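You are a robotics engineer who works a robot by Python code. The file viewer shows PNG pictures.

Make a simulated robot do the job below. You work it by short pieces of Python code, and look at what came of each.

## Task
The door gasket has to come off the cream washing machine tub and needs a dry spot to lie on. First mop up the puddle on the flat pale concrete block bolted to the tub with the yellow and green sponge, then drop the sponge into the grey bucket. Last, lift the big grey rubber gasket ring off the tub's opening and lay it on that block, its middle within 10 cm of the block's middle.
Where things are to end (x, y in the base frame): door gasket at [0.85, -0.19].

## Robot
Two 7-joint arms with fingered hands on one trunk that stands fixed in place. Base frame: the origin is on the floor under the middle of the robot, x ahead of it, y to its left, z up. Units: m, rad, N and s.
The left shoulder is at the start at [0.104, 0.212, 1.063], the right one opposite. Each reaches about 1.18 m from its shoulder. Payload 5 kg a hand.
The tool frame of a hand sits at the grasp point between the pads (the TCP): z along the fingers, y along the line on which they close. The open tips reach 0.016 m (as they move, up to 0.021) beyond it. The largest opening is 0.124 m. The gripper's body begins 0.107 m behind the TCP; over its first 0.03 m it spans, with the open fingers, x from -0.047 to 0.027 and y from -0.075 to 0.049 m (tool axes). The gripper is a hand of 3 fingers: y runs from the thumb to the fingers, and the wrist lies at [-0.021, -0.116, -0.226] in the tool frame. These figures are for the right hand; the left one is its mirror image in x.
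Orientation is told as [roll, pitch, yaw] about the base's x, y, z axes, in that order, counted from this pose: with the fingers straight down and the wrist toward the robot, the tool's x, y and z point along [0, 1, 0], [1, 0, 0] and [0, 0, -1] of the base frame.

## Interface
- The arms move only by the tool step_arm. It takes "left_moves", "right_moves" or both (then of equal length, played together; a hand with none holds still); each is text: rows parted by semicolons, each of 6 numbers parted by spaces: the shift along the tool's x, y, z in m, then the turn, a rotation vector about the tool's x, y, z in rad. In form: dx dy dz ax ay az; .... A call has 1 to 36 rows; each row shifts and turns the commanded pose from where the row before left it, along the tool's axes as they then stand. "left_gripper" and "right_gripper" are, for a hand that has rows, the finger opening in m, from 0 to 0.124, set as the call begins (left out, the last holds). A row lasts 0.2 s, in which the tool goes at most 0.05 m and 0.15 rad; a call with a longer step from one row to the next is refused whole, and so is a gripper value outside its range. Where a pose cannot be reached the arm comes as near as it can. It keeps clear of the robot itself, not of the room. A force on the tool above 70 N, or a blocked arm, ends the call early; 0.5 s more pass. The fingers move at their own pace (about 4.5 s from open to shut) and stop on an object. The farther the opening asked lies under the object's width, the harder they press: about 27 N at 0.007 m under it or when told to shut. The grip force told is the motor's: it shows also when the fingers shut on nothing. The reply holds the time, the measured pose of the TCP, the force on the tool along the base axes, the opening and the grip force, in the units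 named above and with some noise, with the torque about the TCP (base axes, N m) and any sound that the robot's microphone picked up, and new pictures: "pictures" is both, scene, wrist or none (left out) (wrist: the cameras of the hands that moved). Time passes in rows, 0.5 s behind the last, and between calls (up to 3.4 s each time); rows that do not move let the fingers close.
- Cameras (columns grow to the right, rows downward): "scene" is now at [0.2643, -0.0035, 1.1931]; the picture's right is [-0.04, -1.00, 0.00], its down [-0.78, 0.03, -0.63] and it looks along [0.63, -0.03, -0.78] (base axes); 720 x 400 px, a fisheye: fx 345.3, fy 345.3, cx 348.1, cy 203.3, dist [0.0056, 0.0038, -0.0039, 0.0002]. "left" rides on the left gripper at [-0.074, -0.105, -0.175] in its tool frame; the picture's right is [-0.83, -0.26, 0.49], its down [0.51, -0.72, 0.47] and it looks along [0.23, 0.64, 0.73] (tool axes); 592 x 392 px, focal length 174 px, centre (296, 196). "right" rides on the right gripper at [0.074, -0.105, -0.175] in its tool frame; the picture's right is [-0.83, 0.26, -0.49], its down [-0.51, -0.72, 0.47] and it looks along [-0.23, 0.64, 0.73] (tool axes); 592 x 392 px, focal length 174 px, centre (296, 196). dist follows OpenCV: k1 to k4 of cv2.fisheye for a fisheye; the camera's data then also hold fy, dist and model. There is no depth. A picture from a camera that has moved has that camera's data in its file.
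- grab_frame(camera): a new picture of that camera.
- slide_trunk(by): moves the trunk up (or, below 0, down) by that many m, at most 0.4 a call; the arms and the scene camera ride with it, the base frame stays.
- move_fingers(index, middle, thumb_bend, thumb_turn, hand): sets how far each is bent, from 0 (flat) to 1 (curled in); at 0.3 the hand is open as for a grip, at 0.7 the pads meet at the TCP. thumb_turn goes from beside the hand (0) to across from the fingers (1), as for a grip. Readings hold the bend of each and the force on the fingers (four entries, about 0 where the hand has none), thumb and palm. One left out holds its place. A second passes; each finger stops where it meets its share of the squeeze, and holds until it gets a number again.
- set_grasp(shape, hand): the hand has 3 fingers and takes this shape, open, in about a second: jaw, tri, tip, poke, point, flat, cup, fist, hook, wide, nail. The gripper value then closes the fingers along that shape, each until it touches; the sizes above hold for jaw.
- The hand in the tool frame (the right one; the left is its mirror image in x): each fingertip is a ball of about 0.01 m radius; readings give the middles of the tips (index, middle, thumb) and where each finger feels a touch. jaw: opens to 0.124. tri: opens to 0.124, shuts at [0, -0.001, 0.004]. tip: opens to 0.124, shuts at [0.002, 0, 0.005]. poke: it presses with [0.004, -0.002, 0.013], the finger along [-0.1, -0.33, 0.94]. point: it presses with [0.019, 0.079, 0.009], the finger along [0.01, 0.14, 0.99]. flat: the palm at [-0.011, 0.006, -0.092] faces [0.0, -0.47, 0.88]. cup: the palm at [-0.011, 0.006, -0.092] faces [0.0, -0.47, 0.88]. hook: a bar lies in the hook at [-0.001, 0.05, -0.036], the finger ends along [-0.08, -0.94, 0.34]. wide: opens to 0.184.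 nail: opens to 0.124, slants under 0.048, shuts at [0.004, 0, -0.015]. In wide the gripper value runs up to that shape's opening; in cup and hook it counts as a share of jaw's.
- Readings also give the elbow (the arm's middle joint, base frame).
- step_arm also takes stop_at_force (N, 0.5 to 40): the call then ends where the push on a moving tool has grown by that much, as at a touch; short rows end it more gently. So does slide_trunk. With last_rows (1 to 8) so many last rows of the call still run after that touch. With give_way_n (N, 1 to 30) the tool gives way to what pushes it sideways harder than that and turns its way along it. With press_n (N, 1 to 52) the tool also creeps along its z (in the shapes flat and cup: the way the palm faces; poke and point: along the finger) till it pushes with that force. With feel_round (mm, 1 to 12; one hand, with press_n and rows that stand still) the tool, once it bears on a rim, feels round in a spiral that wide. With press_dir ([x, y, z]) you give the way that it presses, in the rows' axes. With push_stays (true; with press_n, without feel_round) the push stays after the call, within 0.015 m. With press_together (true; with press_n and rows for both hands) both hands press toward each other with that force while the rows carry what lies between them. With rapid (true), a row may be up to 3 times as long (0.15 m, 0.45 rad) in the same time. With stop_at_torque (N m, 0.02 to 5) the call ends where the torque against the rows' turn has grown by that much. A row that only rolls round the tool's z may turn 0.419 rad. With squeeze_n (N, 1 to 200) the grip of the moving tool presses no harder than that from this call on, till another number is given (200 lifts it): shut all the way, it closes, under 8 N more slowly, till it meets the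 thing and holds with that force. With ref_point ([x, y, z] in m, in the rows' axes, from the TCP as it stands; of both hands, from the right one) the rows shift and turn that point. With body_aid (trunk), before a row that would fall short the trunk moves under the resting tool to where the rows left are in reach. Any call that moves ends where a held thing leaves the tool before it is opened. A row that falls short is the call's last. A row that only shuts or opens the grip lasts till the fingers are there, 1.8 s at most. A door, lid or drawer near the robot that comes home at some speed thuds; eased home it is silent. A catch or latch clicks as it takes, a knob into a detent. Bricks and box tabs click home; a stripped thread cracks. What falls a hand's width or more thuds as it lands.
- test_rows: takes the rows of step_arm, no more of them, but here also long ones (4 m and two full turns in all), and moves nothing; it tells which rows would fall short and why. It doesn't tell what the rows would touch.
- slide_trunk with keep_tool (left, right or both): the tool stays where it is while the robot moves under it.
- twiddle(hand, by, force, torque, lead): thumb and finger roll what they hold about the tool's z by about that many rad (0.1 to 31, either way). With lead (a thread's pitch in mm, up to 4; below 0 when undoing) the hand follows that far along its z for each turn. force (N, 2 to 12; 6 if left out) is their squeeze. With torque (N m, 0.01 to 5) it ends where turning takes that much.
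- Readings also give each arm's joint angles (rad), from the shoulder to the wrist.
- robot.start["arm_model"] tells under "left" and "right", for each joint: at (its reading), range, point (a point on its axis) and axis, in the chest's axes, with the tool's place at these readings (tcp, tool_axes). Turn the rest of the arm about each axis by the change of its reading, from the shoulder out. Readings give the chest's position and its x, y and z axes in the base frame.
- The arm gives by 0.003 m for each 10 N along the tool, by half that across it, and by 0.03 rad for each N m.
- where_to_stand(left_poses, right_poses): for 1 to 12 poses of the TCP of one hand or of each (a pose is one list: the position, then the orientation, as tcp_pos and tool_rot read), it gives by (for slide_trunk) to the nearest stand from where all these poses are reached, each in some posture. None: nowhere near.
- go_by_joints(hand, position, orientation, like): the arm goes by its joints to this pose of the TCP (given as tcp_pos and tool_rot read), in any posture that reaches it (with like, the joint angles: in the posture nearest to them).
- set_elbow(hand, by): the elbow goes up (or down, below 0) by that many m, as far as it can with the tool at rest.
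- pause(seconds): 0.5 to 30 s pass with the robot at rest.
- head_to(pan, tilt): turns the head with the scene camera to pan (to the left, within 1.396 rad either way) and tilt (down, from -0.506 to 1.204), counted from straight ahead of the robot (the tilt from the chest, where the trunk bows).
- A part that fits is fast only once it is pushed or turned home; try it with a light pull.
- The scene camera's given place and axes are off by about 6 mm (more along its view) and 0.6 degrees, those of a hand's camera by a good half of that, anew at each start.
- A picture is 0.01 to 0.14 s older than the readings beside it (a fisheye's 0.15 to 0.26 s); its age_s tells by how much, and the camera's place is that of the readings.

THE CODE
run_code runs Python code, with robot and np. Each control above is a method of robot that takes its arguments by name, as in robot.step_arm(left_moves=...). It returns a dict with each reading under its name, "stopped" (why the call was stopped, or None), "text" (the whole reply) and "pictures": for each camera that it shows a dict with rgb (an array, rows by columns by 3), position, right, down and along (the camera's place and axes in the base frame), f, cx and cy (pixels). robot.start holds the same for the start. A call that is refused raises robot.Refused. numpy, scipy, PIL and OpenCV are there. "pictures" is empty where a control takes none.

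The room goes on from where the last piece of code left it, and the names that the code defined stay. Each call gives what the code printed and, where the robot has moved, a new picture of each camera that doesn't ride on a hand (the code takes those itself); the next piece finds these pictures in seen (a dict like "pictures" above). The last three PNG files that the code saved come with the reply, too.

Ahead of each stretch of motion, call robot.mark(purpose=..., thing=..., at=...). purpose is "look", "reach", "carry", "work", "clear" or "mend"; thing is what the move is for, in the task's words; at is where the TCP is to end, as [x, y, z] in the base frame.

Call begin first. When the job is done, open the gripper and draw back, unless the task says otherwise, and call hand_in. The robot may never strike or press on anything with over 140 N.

Request:
begin()

```text
The code runs in /workdir/runs/start0.
t: 0.0
left_tcp_pos: [0.7807, 0.0414, 1.1385]
left_tool_rot: [0.0, 0.001, 0.0]
left_ft_force: [0.8, 0.3, -0.2]
left_moment: [-0.03, 0.02, -0.01]
left_width: 0.1234
left_finger_force: 0.0
left_shape: jaw
left_bend: [0.3, 0.3, 0.3, 0.97]
left_finger forces: [0.0, 0.0, 0.0, 0.1, 0.0, 0.0]
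left_fingertips: [[-0.0085, 0.0718, 0.0042], [0.0158, 0.0707, 0.0044], [-0.0003, -0.0721, 0.0022]]
left_joint angles: [2.185, 0.403, -0.829, 1.723, 0.956, -2.011, 0.937]
left_elbow: [0.5569, 0.3759, 1.0688]
right_tcp_pos: [0.5817, -0.4302, 1.1654]
right_tool_rot: [0.0, 0.001, 0.0]
right_ft_force: [-0.2, 0.0, -0.6]
right_moment: [0.01, -0.01, 0.0]
right_width: 0.1238
right_finger_force: 0.1
right_shape: jaw
right_bend: [0.3, 0.3, 0.3, 0.97]
right_finger forces: [0.0, 0.0, 0.0, 0.0, 0.0, 0.0]
right_fingertips: [[0.0092, 0.0706, 0.0041], [-0.0153, 0.0717, 0.0052], [0.0001, -0.0723, 0.002]]
right_joint angles: [0.848, 1.922, 0.353, 2.039, 1.803, -1.325, 0.576]
right_elbow: [0.1039, -0.661, 1.2412]
trunk travel left (down, up): [-0.251, 0.312]
chest position: [0.0871, 0.0006, 1.0751]
chest axes: [[0.7952, -0.0002, -0.6064], [0.0002, 1.0, 0.0], [0.6064, -0.0001, 0.7952]]
head pan, tilt: [-0.044, 0.894]
at 0 s; pictures: scene
```

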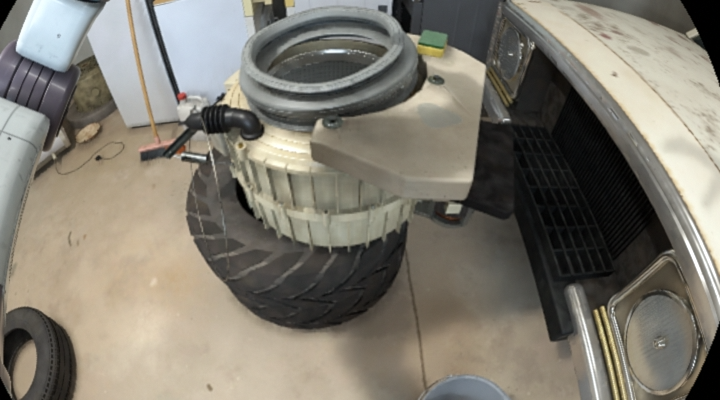

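```python
from PIL import Image
import cv2, json
print(robot.start.keys())
for k,v in robot.start.items():
    if k not in('pictures','text'): print(k, v)
P={}
for c in ['scene','left','right']:
    r=robot.grab_frame(camera=c)
    p=r['pictures'][c]; P[c]=p
    print(c,{k:v for k,v in p.items() if k!='rgb'})
def save(p,name,s=2,box=None):
    im=Image.fromarray(p['rgb'] if isinstance(p,dict) else p)
    if box: im=im.crop(box)
    im=im.resize((int(im.width*s),int(im.height*s)),Image.LANCZOS); im.save(name)
save(P['scene'],'s.png',4,(200,0,540,250))
save(P['left'],'l.png');save(P['right'],'r.png')
```

```text
dict_keys(['stopped', 'text', 't', 'left_tcp_pos', 'left_tool_rot', 'left_ft_force', 'left_moment', 'left_width', 'left_finger_force', 'left_shape', 'left_bend', 'left_finger forces', 'left_fingertips', 'left_joint angles', 'left_elbow', 'right_tcp_pos', 'right_tool_rot', 'right_ft_force', 'right_moment', 'right_width', 'right_finger_force', 'right_shape', 'right_bend', 'right_finger forces', 'right_fingertips', 'right_joint angles', 'right_elbow', 'trunk travel left (down, up)', 'chest position', 'chest axes', 'head pan, tilt', 'pictures', 'arm_model'])
stopped None
t 0.0
left_tcp_pos [0.7807, 0.0414, 1.1385]
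left_tool_rot [0.0, 0.001, 0.0]
left_ft_force [0.8, 0.3, -0.2]
left_moment [-0.03, 0.02, -0.01]
left_width 0.1234
left_finger_force 0.0
left_shape jaw
left_bend [0.3, 0.3, 0.3, 0.97]
left_finger forces [0.0, 0.0, 0.0, 0.1, 0.0, 0.0]
left_fingertips [[-0.0085, 0.0718, 0.0042], [0.0158, 0.0707, 0.0044], [-0.0003, -0.0721, 0.0022]]
left_joint angles [2.185, 0.403, -0.829, 1.723, 0.956, -2.011, 0.937]
left_elbow [0.5569, 0.3759, 1.0688]
right_tcp_pos [0.5817, -0.4302, 1.1654]
right_tool_rot [0.0, 0.001, 0.0]
right_ft_force [-0.2, 0.0, -0.6]
right_moment [0.01, -0.01, 0.0]
right_width 0.1238
right_finger_force 0.1
right_shape jaw
right_bend [0.3, 0.3, 0.3, 0.97]
right_finger forces [0.0, 0.0, 0.0, 0.0, 0.0, 0.0]
right_fingertips [[0.0092, 0.0706, 0.0041], [-0.0153, 0.0717, 0.0052], [0.0001, -0.0723, 0.002]]
right_joint angles [0.848, 1.922, 0.353, 2.039, 1.803, -1.325, 0.576]
right_elbow [0.1039, -0.661, 1.2412]
trunk travel left (down, up) [-0.251, 0.312]
chest position [0.0871, 0.0006, 1.0751]
chest axes [[0.7952, -0.0002, -0.6064], [0.0002, 1.0, 0.0], [0.6064, -0.0001, 0.7952]]
head pan, tilt [-0.044, 0.894]
arm_model {'left': {'at': [2.18445, 0.40369, -0.82868, 1.72281, 0.95574, -2.0101, 0.93724], 'range': [[-1.15192, 2.96706], [-0.40143, 2.56563], [-2.56563, 2.56563], [0.03491, 2.51327], [-2.86234, 2.86234], [-2.00713, 2.00713], [-3.00197, 3.00197]], 'point': [[0.02, 0.1279, 0.0], [0.02, 0.2117, 0.0], [0.1279, 0.2681, 0.076], [0.3742, 0.3753, 0.2792], [0.3626, 0.2825, 0.391], [0.2832, 0.0635, 0.5804], [0.3361, 0.0635, 0.5656]], 'axis': [[0.0, -1.0, 0.0], [-0.5759, 0.0, 0.8175], [-0.7518, -0.3929, -0.5296], [0.6415, -0.6215, -0.4496], [0.2646, 0.7294, -0.6308], [-0.2179, -0.592, -0.776], [-0.9628, 0.0, 0.2703]], 'slides': [False, False, False, False, False, False, False],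 'tcp': [0.512, 0.0421, 0.4713], 'tool_axes': [[0.0, 1.0, 0.0], [0.7953, -0.0001, 0.6062], [0.6062, 0.0, -0.7953]]}, 'right': {'at': [0.84788, 1.92108, 0.35203, 2.03767, 1.80362, -1.32505, 0.57578], 'range': [[-1.15192, 2.96706], [-0.40143, 2.56563], [-2.56563, 2.56563], [0.03491, 2.51327], [-2.86234, 2.86234], [-2.00713, 2.00713], [-3.00197, 3.00197]], 'point': [[0.02, -0.128, 0.0], [0.02, -0.2117, 0.0], [-0.0169, -0.3465, 0.0326], [-0.0895, -0.6568, 0.1416], [-0.0276, -0.6104, 0.2651], [0.1086, -0.4517, 0.4806], [0.1616, -0.4517, 0.4658]], 'axis': [[0.0, -1.0, 0.0], [-0.6616, 0.0, -0.7499], [-0.2574, -0.9393, 0.2271], [-0.8892, 0.3222, 0.3248], [0.4536, 0.5285, 0.7176], [0.1472, -0.8386, 0.5245], [0.9629, 0.0003, -0.2698]], 'slides': [False, False, False, False, False, False, False], 'tcp': [0.3375, -0.4303, 0.3716], 'tool_axes': [[-0.0003, 1.0, -0.0002], [0.795, 0.0004, 0.6067], [0.6067, 0.0001, -0.795]]}}
scene {'position': array([ 0.2643, -0.0035,  1.1931]), 'right': array([-0.0441, -0.999 ,  0.    ]), 'down': array([-0.7781,  0.0343, -0.6272]), 'along': array([ 0.6266, -0.0277, -0.7788]), 'f': 345.3, 'cx': 348.1, 'cy': 203.3, 'fy': 345.3, 'dist': array([ 0.0056,  0.0038, -0.0039,  0.0002]), 'model': 'fisheye', 'age_s': 0.218}
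left {'position': array([ 0.6757, -0.0313,  1.3144]), 'right': array([-0.261 , -0.8312, -0.491 ]), 'down': array([-0.722 ,  0.5057, -0.4722]), 'along': array([ 0.6408,  0.2312, -0.7322]), 'f': 174.1, 'cx': 296.0, 'cy': 196.0, 'age_s': 0.037}
right {'position': array([ 0.4774, -0.3564,  1.339 ]), 'right': array([ 0.2613, -0.8299,  0.493 ]), 'down': array([-0.7212, -0.5073, -0.4717]), 'along': array([ 0.6415, -0.2323, -0.7311]), 'f': 174.1, 'cx': 296.0, 'cy': 196.0, 'age_s': 0.019}
at 0 s; pictures: s.png, l.png, r.png
```

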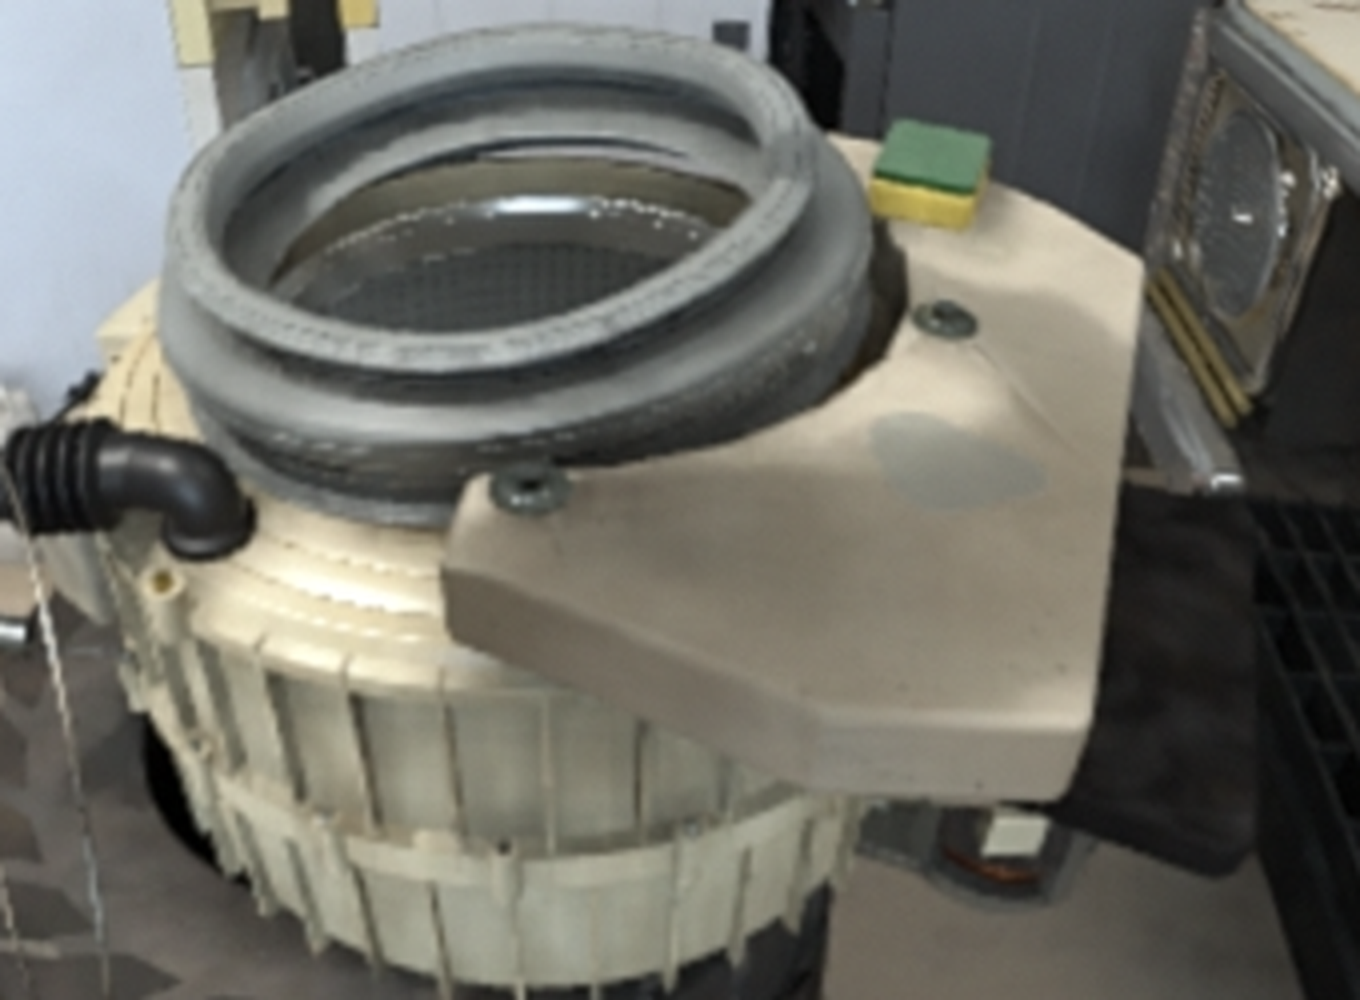

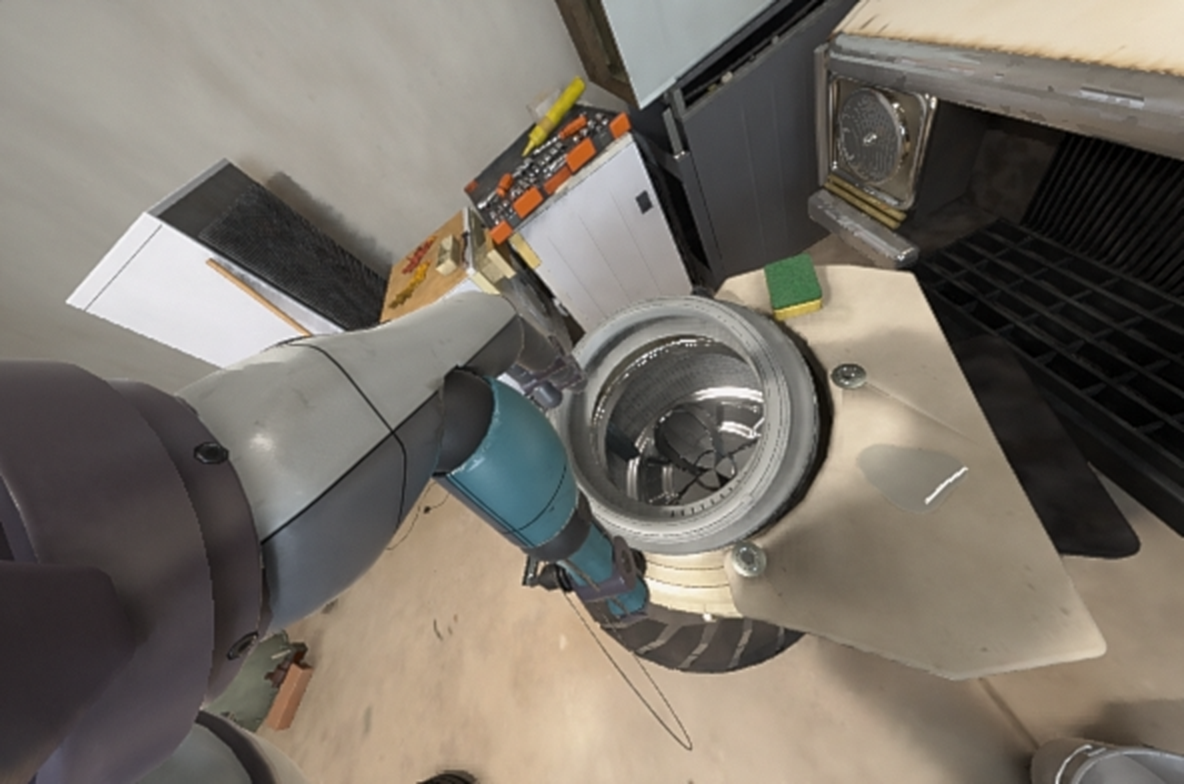

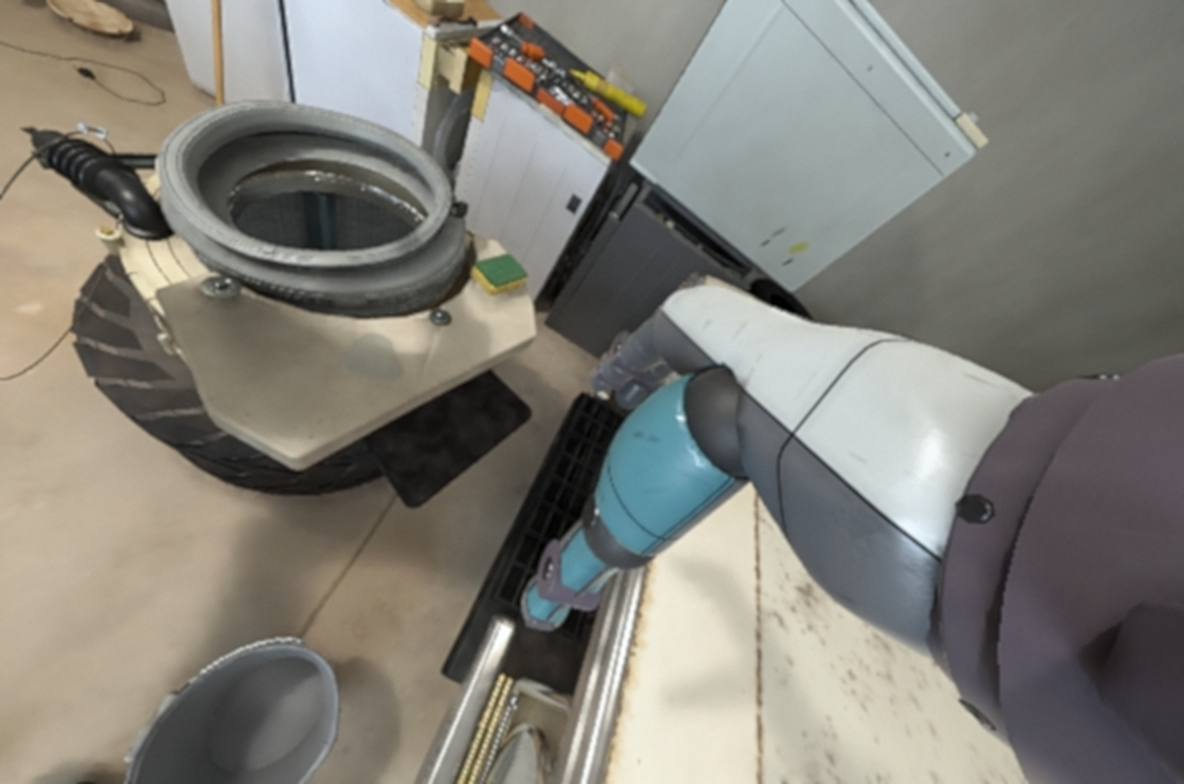

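```python
def ray(p,u,v):
    x=(u-p['cx'])/p['f']; y=(v-p['cy'])/p.get('fy',p['f'])
    if p.get('model')=='fisheye':
        rd=np.hypot(x,y); th=rd; k=p['dist']
        for _ in range(20):
            th=rd/(1+k[0]*th**2+k[1]*th**4+k[2]*th**6+k[3]*th**8)
        d=np.array([x/max(rd,1e-9)*np.sin(th),y/max(rd,1e-9)*np.sin(th),np.cos(th)])
    else: d=np.array([x,y,1.])
    w=d[0]*np.array(p['right'])+d[1]*np.array(p['down'])+d[2]*np.array(p['along'])
    return np.array(p['position']),w/np.linalg.norm(w)
def proj(p,X):
    d=np.array(X)-p['position']; c=np.array([d@p['right'],d@p['down'],d@p['along']])
    if p.get('model')=='fisheye':
        r=np.hypot(c[0],c[1]); th=np.arctan2(r,c[2]); k=p['dist']
        td=th*(1+k[0]*th**2+k[1]*th**4+k[2]*th**6+k[3]*th**8)
        return np.array([p['cx']+p['f']*td*c[0]/r,p['cy']+p['f']*td*c[1]/r])
    return np.array([p['cx']+p['f']*c[0]/c[2],p['cy']+p['f']*c[1]/c[2]])
def tri(obs):
    A=np.zeros((3,3));b=np.zeros(3)
    for p,u,v in obs:
        o,d=ray(p,u,v);M=np.eye(3)-np.outer(d,d);A+=M;b+=M@o
    X=np.linalg.solve(A,b)
    return X,[np.round(proj(p,X)-[u,v],1) for p,u,v in obs]
def onz(p,u,v,z):
    o,d=ray(p,u,v);return o+d*(z-o[2])/d[2]
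def avg(c,n=6):
    ps=[robot.grab_frame(camera=c)['pictures'][c] for _ in range(n)]
    p=dict(ps[-1]); p['rgb']=np.mean([q['rgb'].astype(float) for q in ps],0).round().astype(np.uint8); return p
from PIL import ImageDraw
def crop(p,name,box,s=6,grid=10,pts=None):
    im=Image.fromarray(p['rgb']).crop(box); im=im.resize((im.width*s,im.height*s),Image.BICUBIC)
    d=ImageDraw.Draw(im)
    if grid:
        for u in range((box[0]//grid+1)*grid,box[2],grid):
            x=(u-box[0]+.5)*s; d.line([(x,0),(x,8)],fill=(255,0,0)); d.text((x-8,10),str(u),fill=(255,0,0))
        for v in range((box[1]//grid+1)*grid,box[3],grid):
            y=(v-box[1]+.5)*s; d.line([(0,y),(8,y)],fill=(255,0,0)); d.text((10,y-5),str(v),fill=(255,0,0))
    if pts is not None:
        for X in pts:
            u,v=proj(p,X); x=(u-box[0]+.5)*s;y=(v-box[1]+.5)*s
            d.ellipse([x-2,y-2,x+2,y+2],fill=(255,0,255))
    im.save(name)
P0={c:avg(c) for c in ['scene','left','right']}
crop(P0['scene'],'s.png',(300,10,500,210),6)
crop(P0['left'],'l.png',(340,110,570,350),5)
crop(P0['right'],'r.png',(60,40,280,250),6)
print(robot.grab_frame(camera='scene').get('t'))
```

```text
None
at 0 s; pictures: s.png, l.png, r.png
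```

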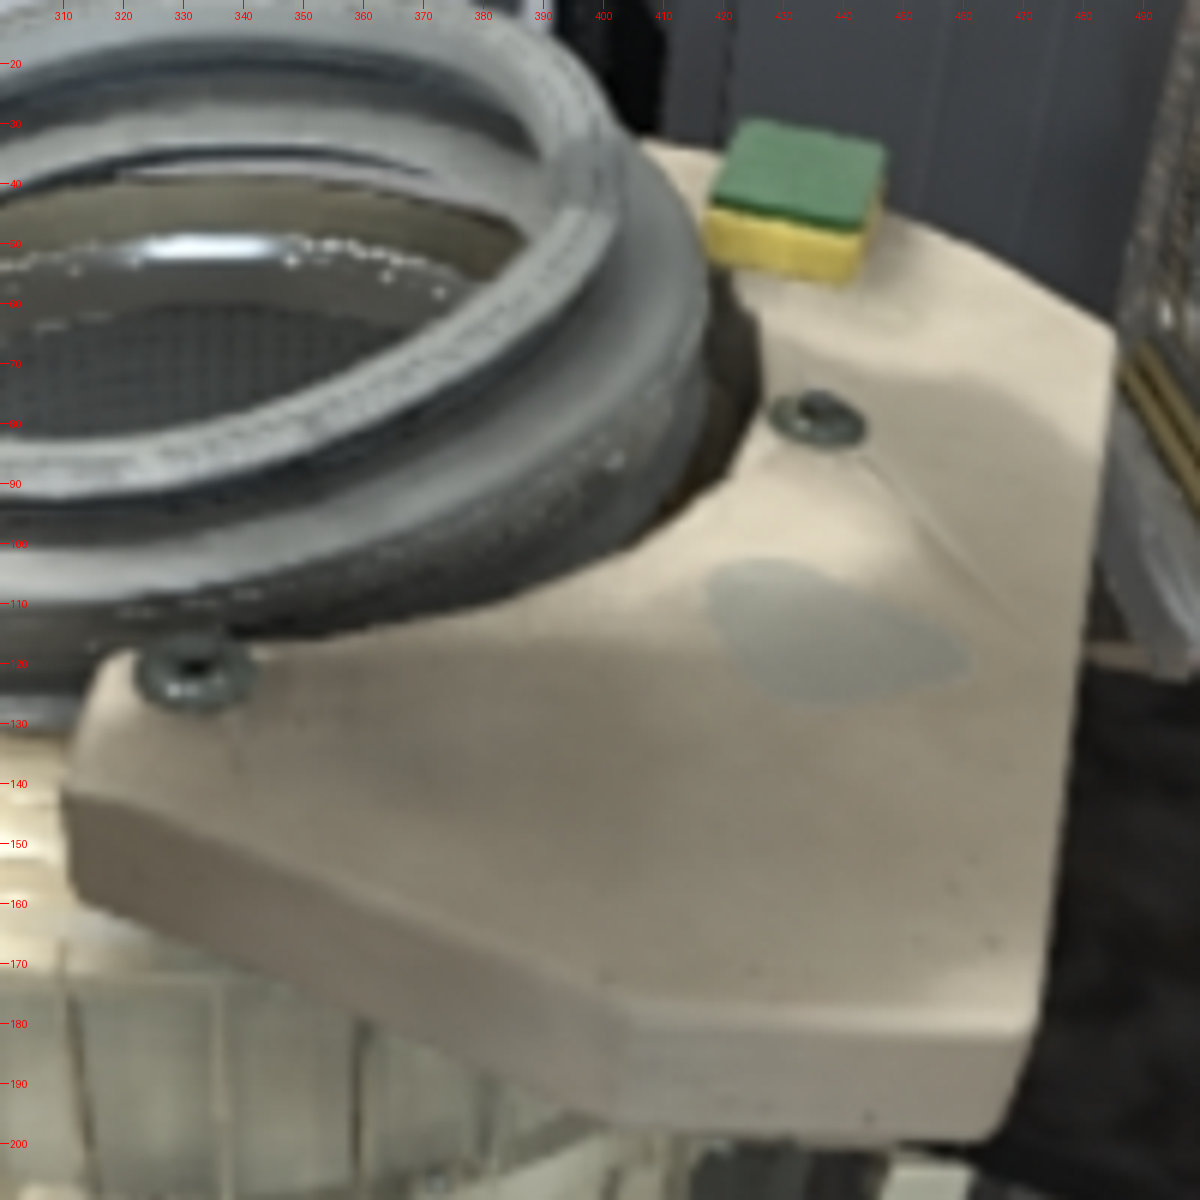

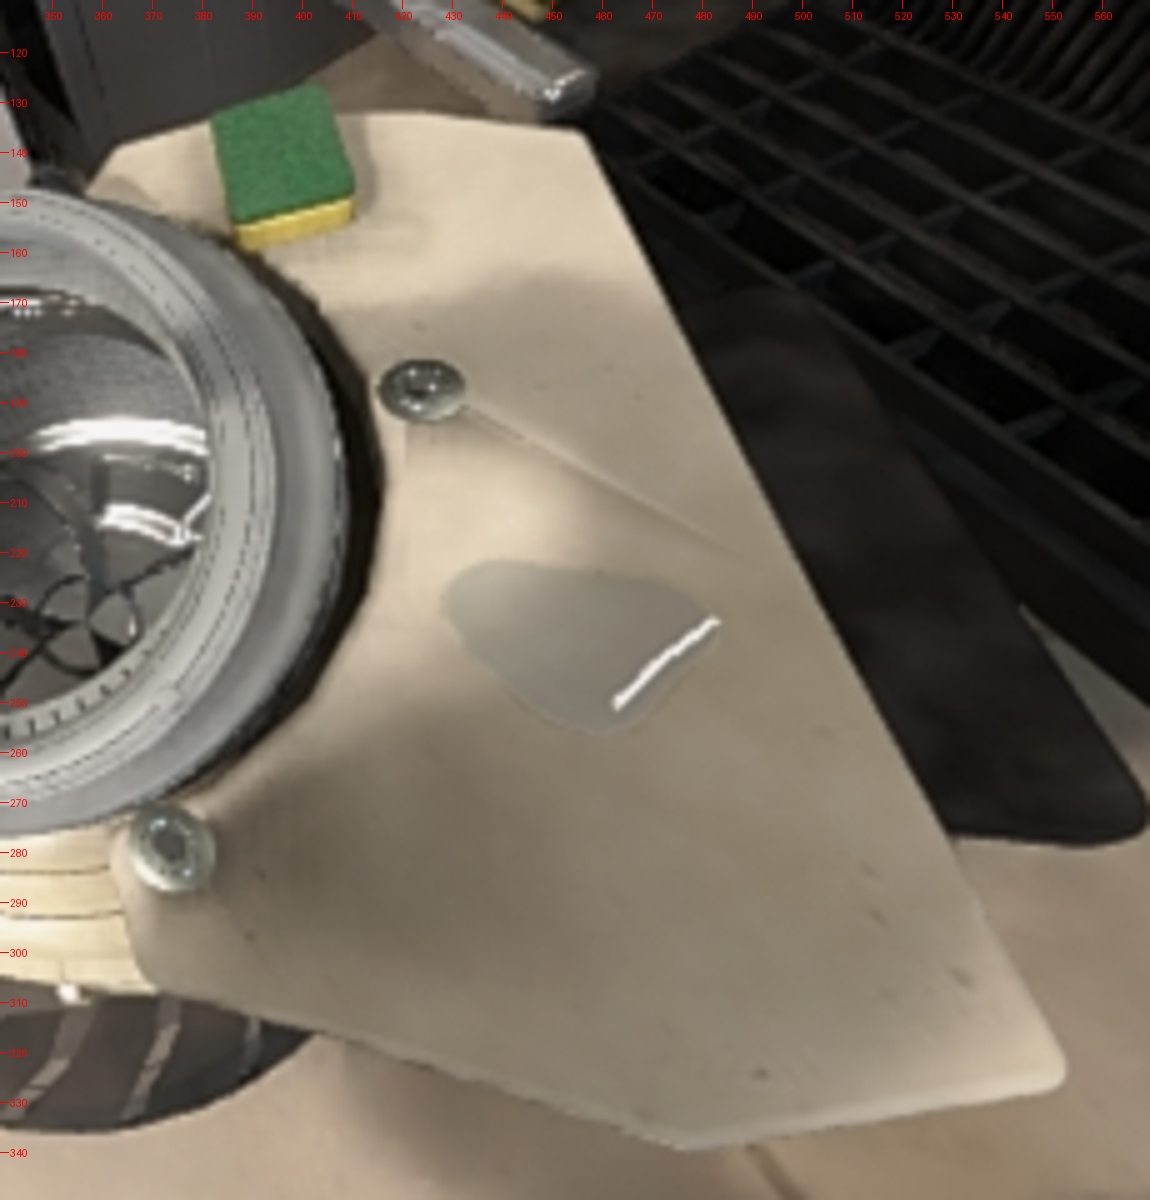

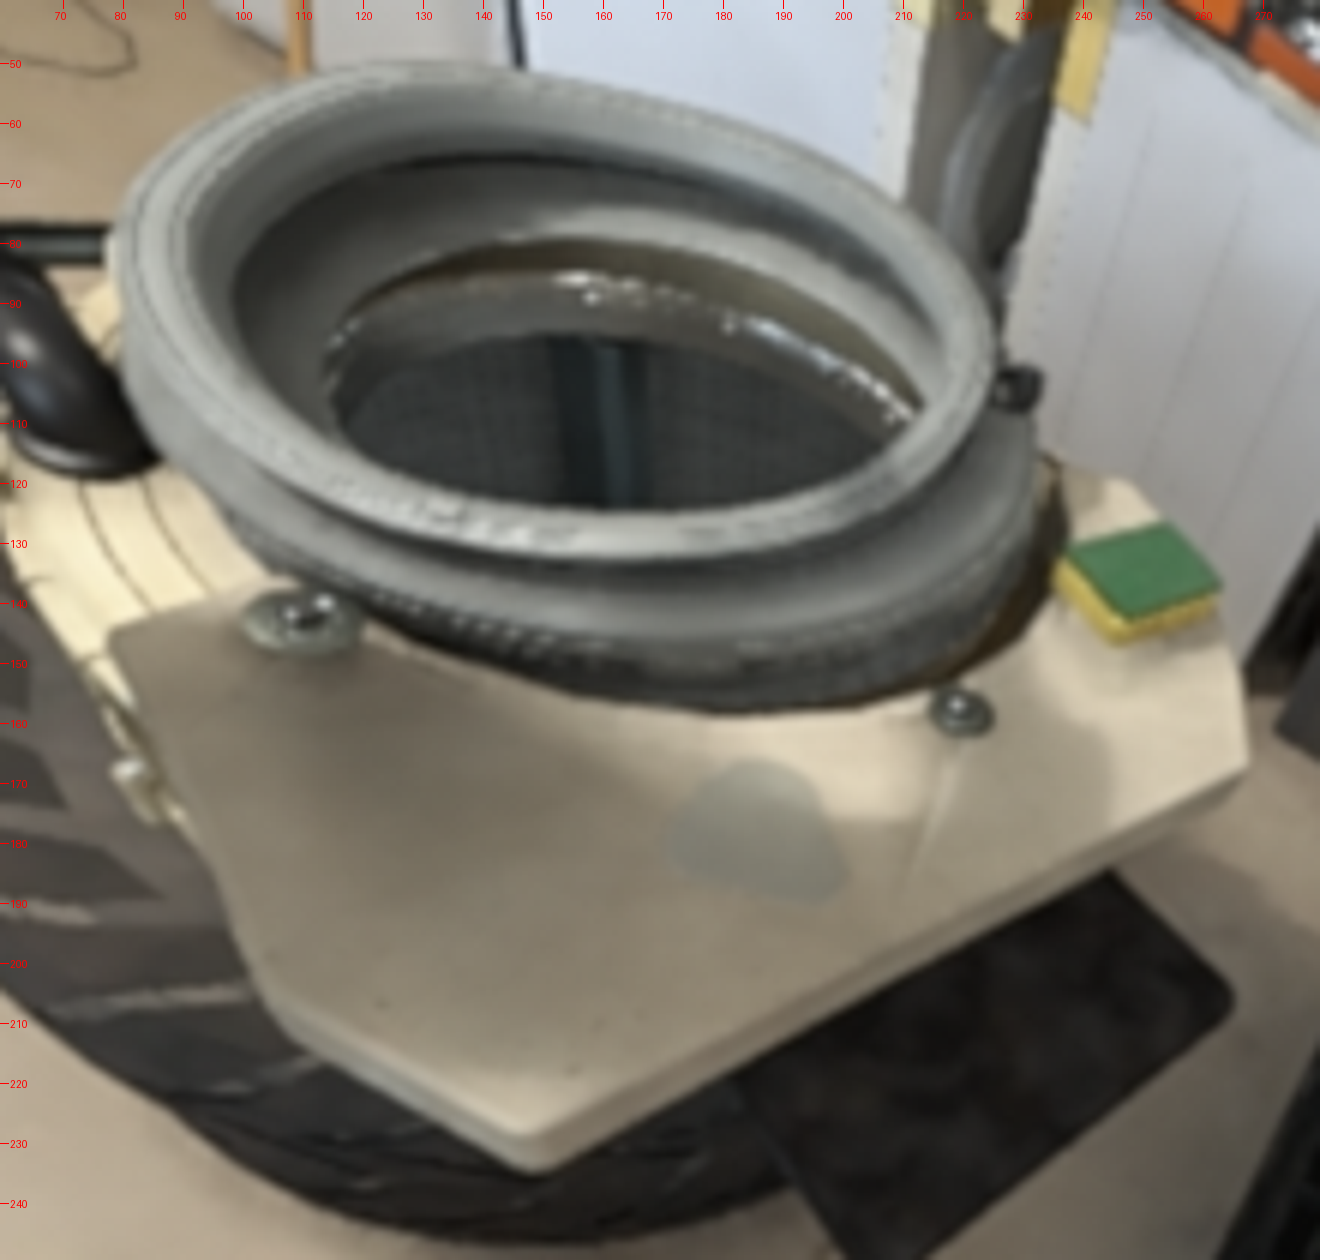

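```python
S,L,R=P0['scene'],P0['left'],P0['right']
def s_(x,y): return (S,300+x/6-.5,10+y/6-.5)
def l_(x,y): return (L,340+x/5-.5,110+y/5-.5)
def r_(x,y): return (R,60+x/6-.5,40+y/6-.5)
np.set_printoptions(precision=4,suppress=True,linewidth=160)
F={'bolt1':[s_(195,665),l_(170,848),r_(303,615)],
'bolt2':[s_(818,410),l_(422,386),r_(962,706)],
'corner':[s_(1035,1025),l_(1063,1070),r_(535,1135)],
'spot':[s_(992,941),l_(962,978),r_(573,1071)],
'corner2':[s_(1115,335),l_(582,133),r_(1247,762)],
'cornerL':[s_(62,790),l_(140,975),r_(108,635)],
'sp_nl':[s_(708,198),l_(232,222),r_(1062,553)],
'sp_nr':[s_(866,222),l_(355,190),r_(1127,613)],
'sp_fr':[s_(886,145),l_(322,83),r_(1222,580)],
'sp_fl':[s_(742,120),l_(210,118),r_(1165,521)],
'sp_nr_b':[s_(853,285),l_(352,222),r_(1120,646)],
'pud_tip':[s_(970,660),l_(718,622),r_(843,893)],
}
for k,o in F.items(): print(k,*tri(o))
```

```text
bolt1 [0.7459 0.0091 0.8304] [array([-3.5, -2. ]), array([1.6, 1.4]), array([2.5, 1.2])]
bolt2 [ 0.8927 -0.2136  0.8308] [array([-1.5, -1.8]), array([0.4, 1.4]), array([1.2, 0.8])]
corner [ 0.5981 -0.2025  0.8241] [array([-2.6, -0.2]), array([4.2, 2.2]), array([ 1.6, -0.3])]
spot [ 0.6247 -0.1979  0.8283] [array([-2.1, -0.5]), array([2.8, 2.2]), array([ 1.7, -0.1])]
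corner2 [ 0.9848 -0.3676  0.8221] [array([-0.8, -1.9]), array([-0.4,  1.7]), array([0.8, 0.8])]
cornerL [0.7044 0.0482 0.8192] [array([-4.4, -1.7]), array([2.4, 1.9]), array([3.6, 0.7])]
sp_nl [ 1.032  -0.1998  0.8494] [array([-1.5, -1.7]), array([0.6, 1.7]), array([1.3, 0.5])]
sp_nr [ 1.0041 -0.2562  0.8566] [array([-2. , -2.4]), array([0.5, 1. ]), array([0.8, 1.3])]
sp_fr [ 1.0852 -0.2899  0.8576] [array([-1. , -2.3]), array([-0.2,  1.6]), array([0.8, 1.1])]
sp_fl [ 1.1145 -0.2341  0.8521] [array([-0.7, -1.8]), array([-0.1,  1.8]), array([1. , 0.6])]
sp_nr_b [ 1.0097 -0.258   0.8237] [array([-1.7, -1.8]), array([0.5, 0.6]), array([0.6, 1.1])]
pud_tip [ 0.7492 -0.2293  0.8271] [array([-1.1, -1.5]), array([-0.1, -0.5]), array([-0.2,  1.3])]
at 0 s; pictures: none, as the robot has not moved
```

```python
from scipy.optimize import least_squares
from scipy.spatial.transform import Rotation as Rot
def adj(p,q):
    M=np.array([p['right'],p['down'],p['along']]).T
    n=dict(p); n['position']=p['position']+M@q[:3]; M2=M@Rot.from_rotvec(q[3:]).as_matrix()
    n['right'],n['down'],n['along']=M2.T; return n
for c in P0: P0[c]['cam']=c
cams=['scene','left','right']
sig={'scene':np.array([.004,.004,.006,.007,.007,.007]),'left':np.array([.0025,.0025,.0035,.004,.004,.004])}; sig['right']=sig['left']
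def bundle(F,zfix={}):
    keys=list(F); X0=np.array([tri(F[k])[0] for k in keys])
    def res(v):
        Q={c:v[6*i:6*i+6] for i,c in enumerate(cams)}; X=v[18:].reshape(-1,3); r=[Q[c]/sig[c] for c in cams]
        for k,x in zip(keys,X):
            for p,u,w in F[k]: r.append((proj(adj(p,Q[p['cam']]),x)-[u,w])/0.6)
            if k in zfix: r.append([(x[2]-zfix[k])/0.001])
        return np.concatenate(r)
    o=least_squares(res,np.r_[np.zeros(18),X0.ravel()],loss='soft_l1',x_scale=0.005)
    return {c:o.x[6*i:6*i+6] for i,c in enumerate(cams)},dict(zip(keys,o.x[18:].reshape(-1,3))),o
Q,X,o=bundle(F); print(Q,o.cost)
for k in X: print(k,X[k])
A={c:adj(P0[c],Q[c]) for c in cams}
def projN(p,XX):
    d=XX-p['position']; c=np.stack([d@p['right'],d@p['down'],d@p['along']],-1)
    if p.get('model')=='fisheye':
        r=np.hypot(c[...,0],c[...,1]); th=np.arctan2(r,c[...,2]); k=p['dist']
        td=th*(1+k[0]*th**2+k[1]*th**4+k[2]*th**6+k[3]*th**8)
        return np.stack([p['cx']+p['f']*td*c[...,0]/r,p['cy']+p['f']*td*c[...,1]/r],-1)
    return np.stack([p['cx']+p['f']*c[...,0]/c[...,2],p['cy']+p['f']*c[...,1]/c[...,2]],-1)
def ortho(p,z,name=None,xr=(0.5,1.3),yr=(-0.5,0.4),res=0.0008,grid=0.05,circles=[]):
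    xs=np.arange(xr[1],xr[0],-res); ys=np.arange(yr[1],yr[0],-res)
    XX=np.stack([*np.meshgrid(xs,ys,indexing='ij'),np.full((len(xs),len(ys)),z)],-1)
    uv=projN(p,XX).astype(np.float32)
    a=cv2.remap(p['rgb'],uv[...,0],uv[...,1],cv2.INTER_CUBIC); im=Image.fromarray(a); d=ImageDraw.Draw(im)
    for x in np.arange(np.ceil(xr[0]/grid)*grid,xr[1],grid):
        d.text((2,(xr[1]-x)/res-5),'%.2f'%x,fill=(255,0,0))
        for y in np.arange(np.ceil(yr[0]/grid)*grid,yr[1],grid):
            u,v=(yr[1]-y)/res,(xr[1]-x)/res; d.ellipse([u-1,v-1,u+1,v+1],fill=(255,0,0))
            d.text((u-12,2),'%.2f'%y,fill=(255,0,0))
    for (x,y,r) in circles:
        u,v=(yr[1]-y)/res,(xr[1]-x)/res; d.ellipse([u-r/res,v-r/res,u+r/res,v+r/res],outline=(0,255,255))
    if name: im.save(name)
    return a
ortho(A['left'],0.823,'o.png')
crop(P0['scene'],'s.png',(220,0,440,150),6)
crop(P0['left'],'l.png',(260,130,430,300),7)
```

```text
{'scene': array([-0.0063,  0.    , -0.0095,  0.007 , -0.0001,  0.0034]), 'left': array([ 0.0014, -0.    , -0.0013, -0.006 ,  0.0007, -0.0033]), 'right': array([ 0.0002, -0.0005,  0.0033,  0.0002,  0.0023,  0.002 ])} 15.60405864367087
bolt1 [0.746  0.0091 0.8342]
bolt2 [ 0.8909 -0.2131  0.8369]
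corner [ 0.5994 -0.2026  0.8271]
spot [ 0.6257 -0.1981  0.832 ]
corner2 [ 0.9817 -0.3662  0.8289]
cornerL [0.7047 0.0482 0.823 ]
sp_nl [ 1.0289 -0.199   0.8566]
sp_nr [ 1.0012 -0.2554  0.8625]
sp_fr [ 1.081  -0.2887  0.8645]
sp_fl [ 1.1099 -0.233   0.8598]
sp_nr_b [ 1.0065 -0.257   0.8305]
pud_tip [ 0.7456 -0.2273  0.8345]
at 0 s; pictures: o.png, s.png, l.png
```

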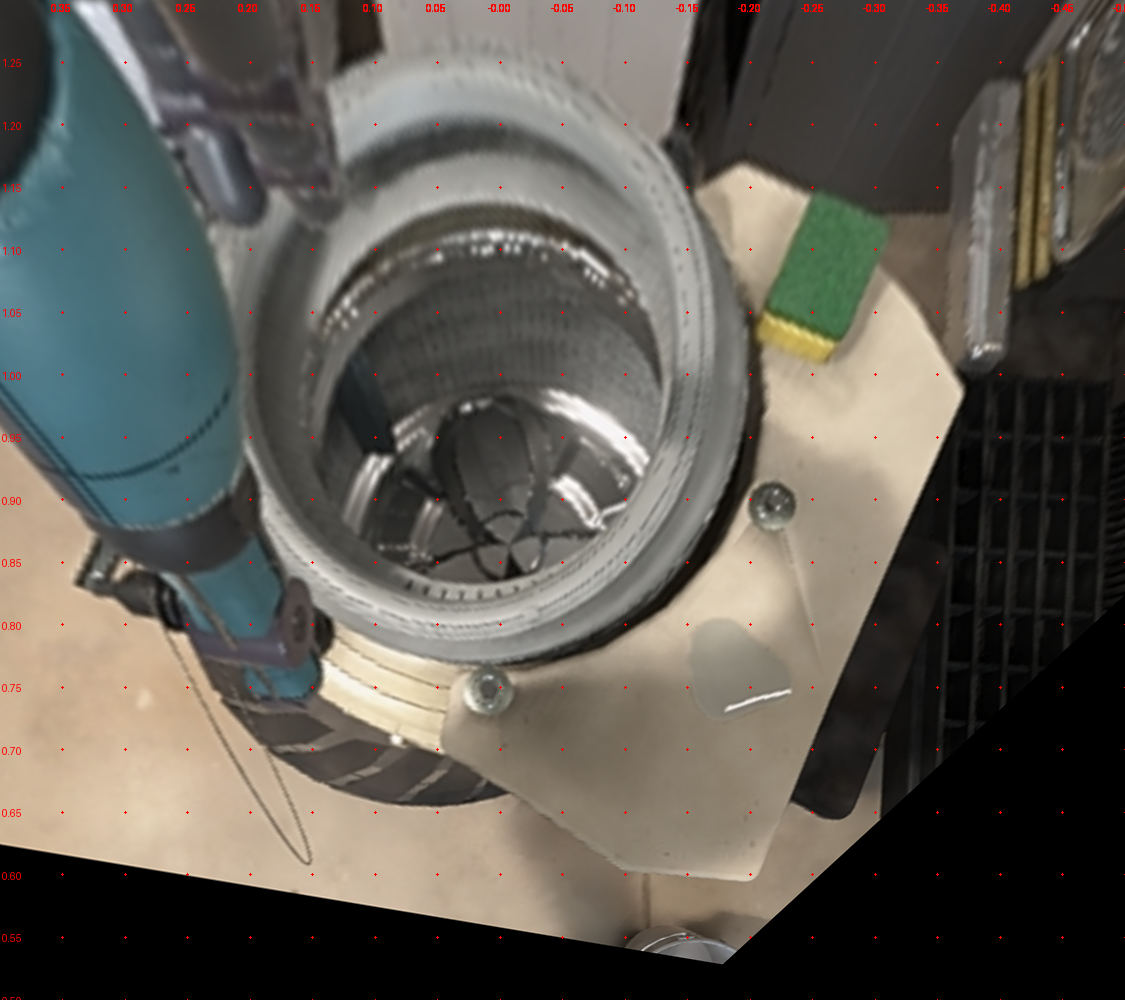

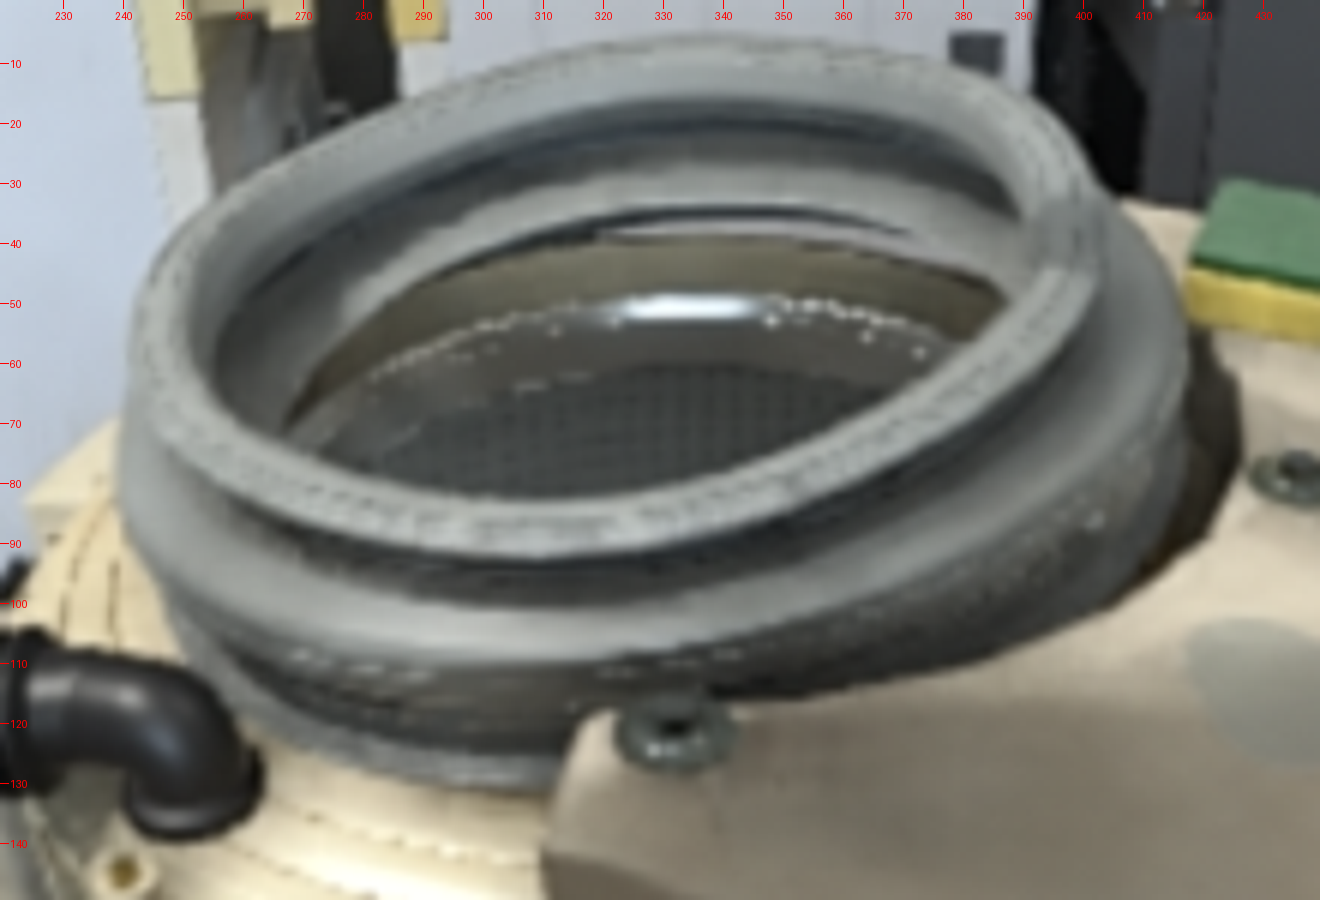

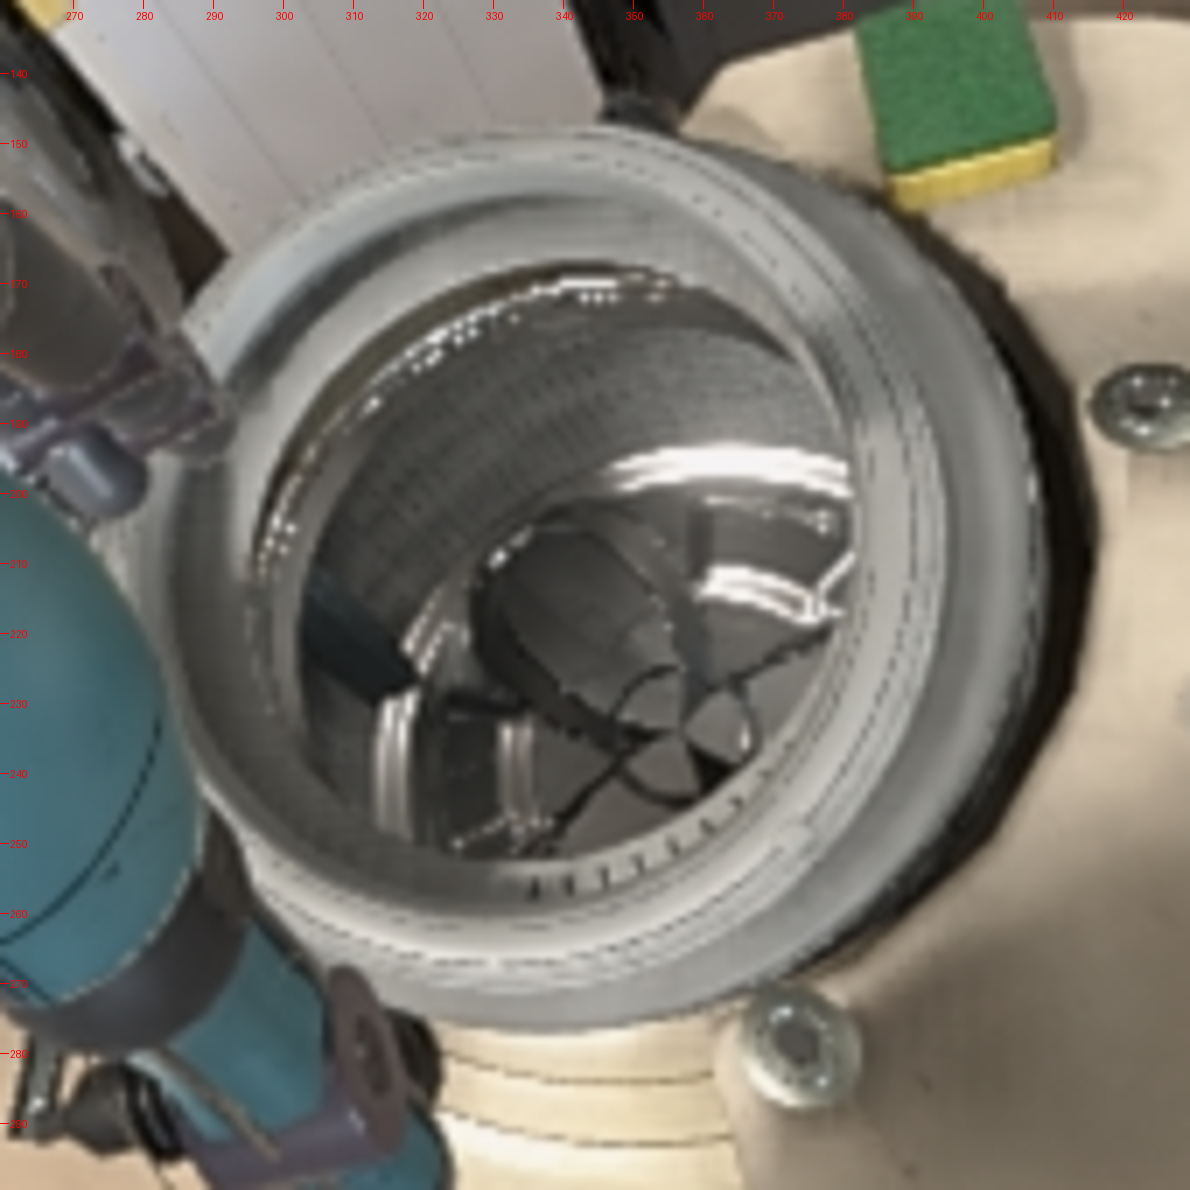

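```python
def s2(x,y): return (A['scene'],220+x/6-.5,y/6-.5)
def l2(x,y): return (A['left'],260+x/7-.5,130+y/7-.5)
def r2(x,y): return (A['right'],60+x/6-.5,40+y/6-.5)
outer=[s2(*a) for a in [(130,330),(150,255),(215,195),(350,120),(500,70),(720,35),(930,55),(1040,110),(1090,190),(1095,280),(1010,380),(880,470),(700,535),(520,557),(350,535),(200,460)]]+\
[l2(*a) for a in [(185,312),(290,215),(420,148),(580,125),(720,165),(850,290),(930,450),(945,580),(900,740),(800,870),(660,965),(520,992),(400,975)]]+\
[r2(*a) for a in [(122,250),(160,160),(270,85),(400,62),(600,85),(780,140),(910,215),(990,330),(975,420),(880,510),(750,555),(600,560),(420,530),(260,465),(150,360)]]
inner=[s2(*a) for a in [(190,330),(215,405),(300,460),(450,495),(600,497),(750,462),(880,402),(980,335),(1022,270),(1020,200)]]+\
[l2(*a) for a in [(800,360),(845,470),(850,580)]]+\
[r2(*a) for a in [(260,400),(350,457),(480,497),(620,512),(760,503),(870,460),(930,390)]]
def fitc(obs,x0,tilt=True):
    def res(v):
        r=[]
        n=np.array([v[4],v[5],1.]) if tilt else np.array([0,0,1.]); n/=np.linalg.norm(n)
        a=np.cross([0,1,0],n);a/=np.linalg.norm(a);b=np.cross(n,a)
        t=np.linspace(0,2*np.pi,3000); C=v[:3]+v[3]*(np.cos(t)[:,None]*a+np.sin(t)[:,None]*b)
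        for p,u,w in obs:
            uv=projN(p,C); d=np.linalg.norm(uv-[u,w],axis=1); i=min(d.argmin(),len(d)-2)
            tt=uv[i+1]-uv[i]; tt/=np.linalg.norm(tt); e=np.array([u,w])-uv[i]; r.append(tt[0]*e[1]-tt[1]*e[0])
        return np.array(r)
    o=least_squares(res,x0,diff_step=1e-4,x_scale=0.01); return o.x,np.round(o.fun,1)
print(fitc(outer,[0.96,0.02,0.92,0.17,0.01,0.01]))
print(fitc(inner,[0.96,0.02,0.92,0.14,0.01,0.01]))
crop(P0['right'],'r.png',(40,300,200,392),7)
crop(P0['scene'],'s.png',(400,350,540,400),8)
crop(P0['left'],'l.png',(492,342,592,392),10)
```

```text
(array([ 0.956 ,  0.0287,  0.8981,  0.1762, -0.1341,  0.1047]), array([ 0.2,  2.3,  0.6, -1.6, -2.7, -2. , -0.4, -0.4, -2.3, -1.5, -2.4, -0.5,  0.8,  0.6, -1.3, -3.7,  3.4,  2.5,  2. ,  1.5,  0.2, -2.4, -0.8,  1.2,  2.2,
        2. ,  2.3,  1.1, -0.2, -1.7, -1.4,  0.3,  0.2, -1.2, -0.3,  1.3,  1.9,  0.1, -0.6,  0.1,  0.1,  0.6,  1.5,  0.4]))
(array([ 0.9498,  0.0312,  0.8989,  0.1485, -0.1197,  0.0884]), array([-0.1, -0.4, -1. , -0.2,  0.9,  0.2, -1.1, -0.2, -0.1, -0.3, -1.1, -0.3,  0.3,  1.3,  1.4,  0.2, -0.8, -0.4,  0.4,  2. ]))
at 0 s; pictures: r.png, s.png, l.png
```

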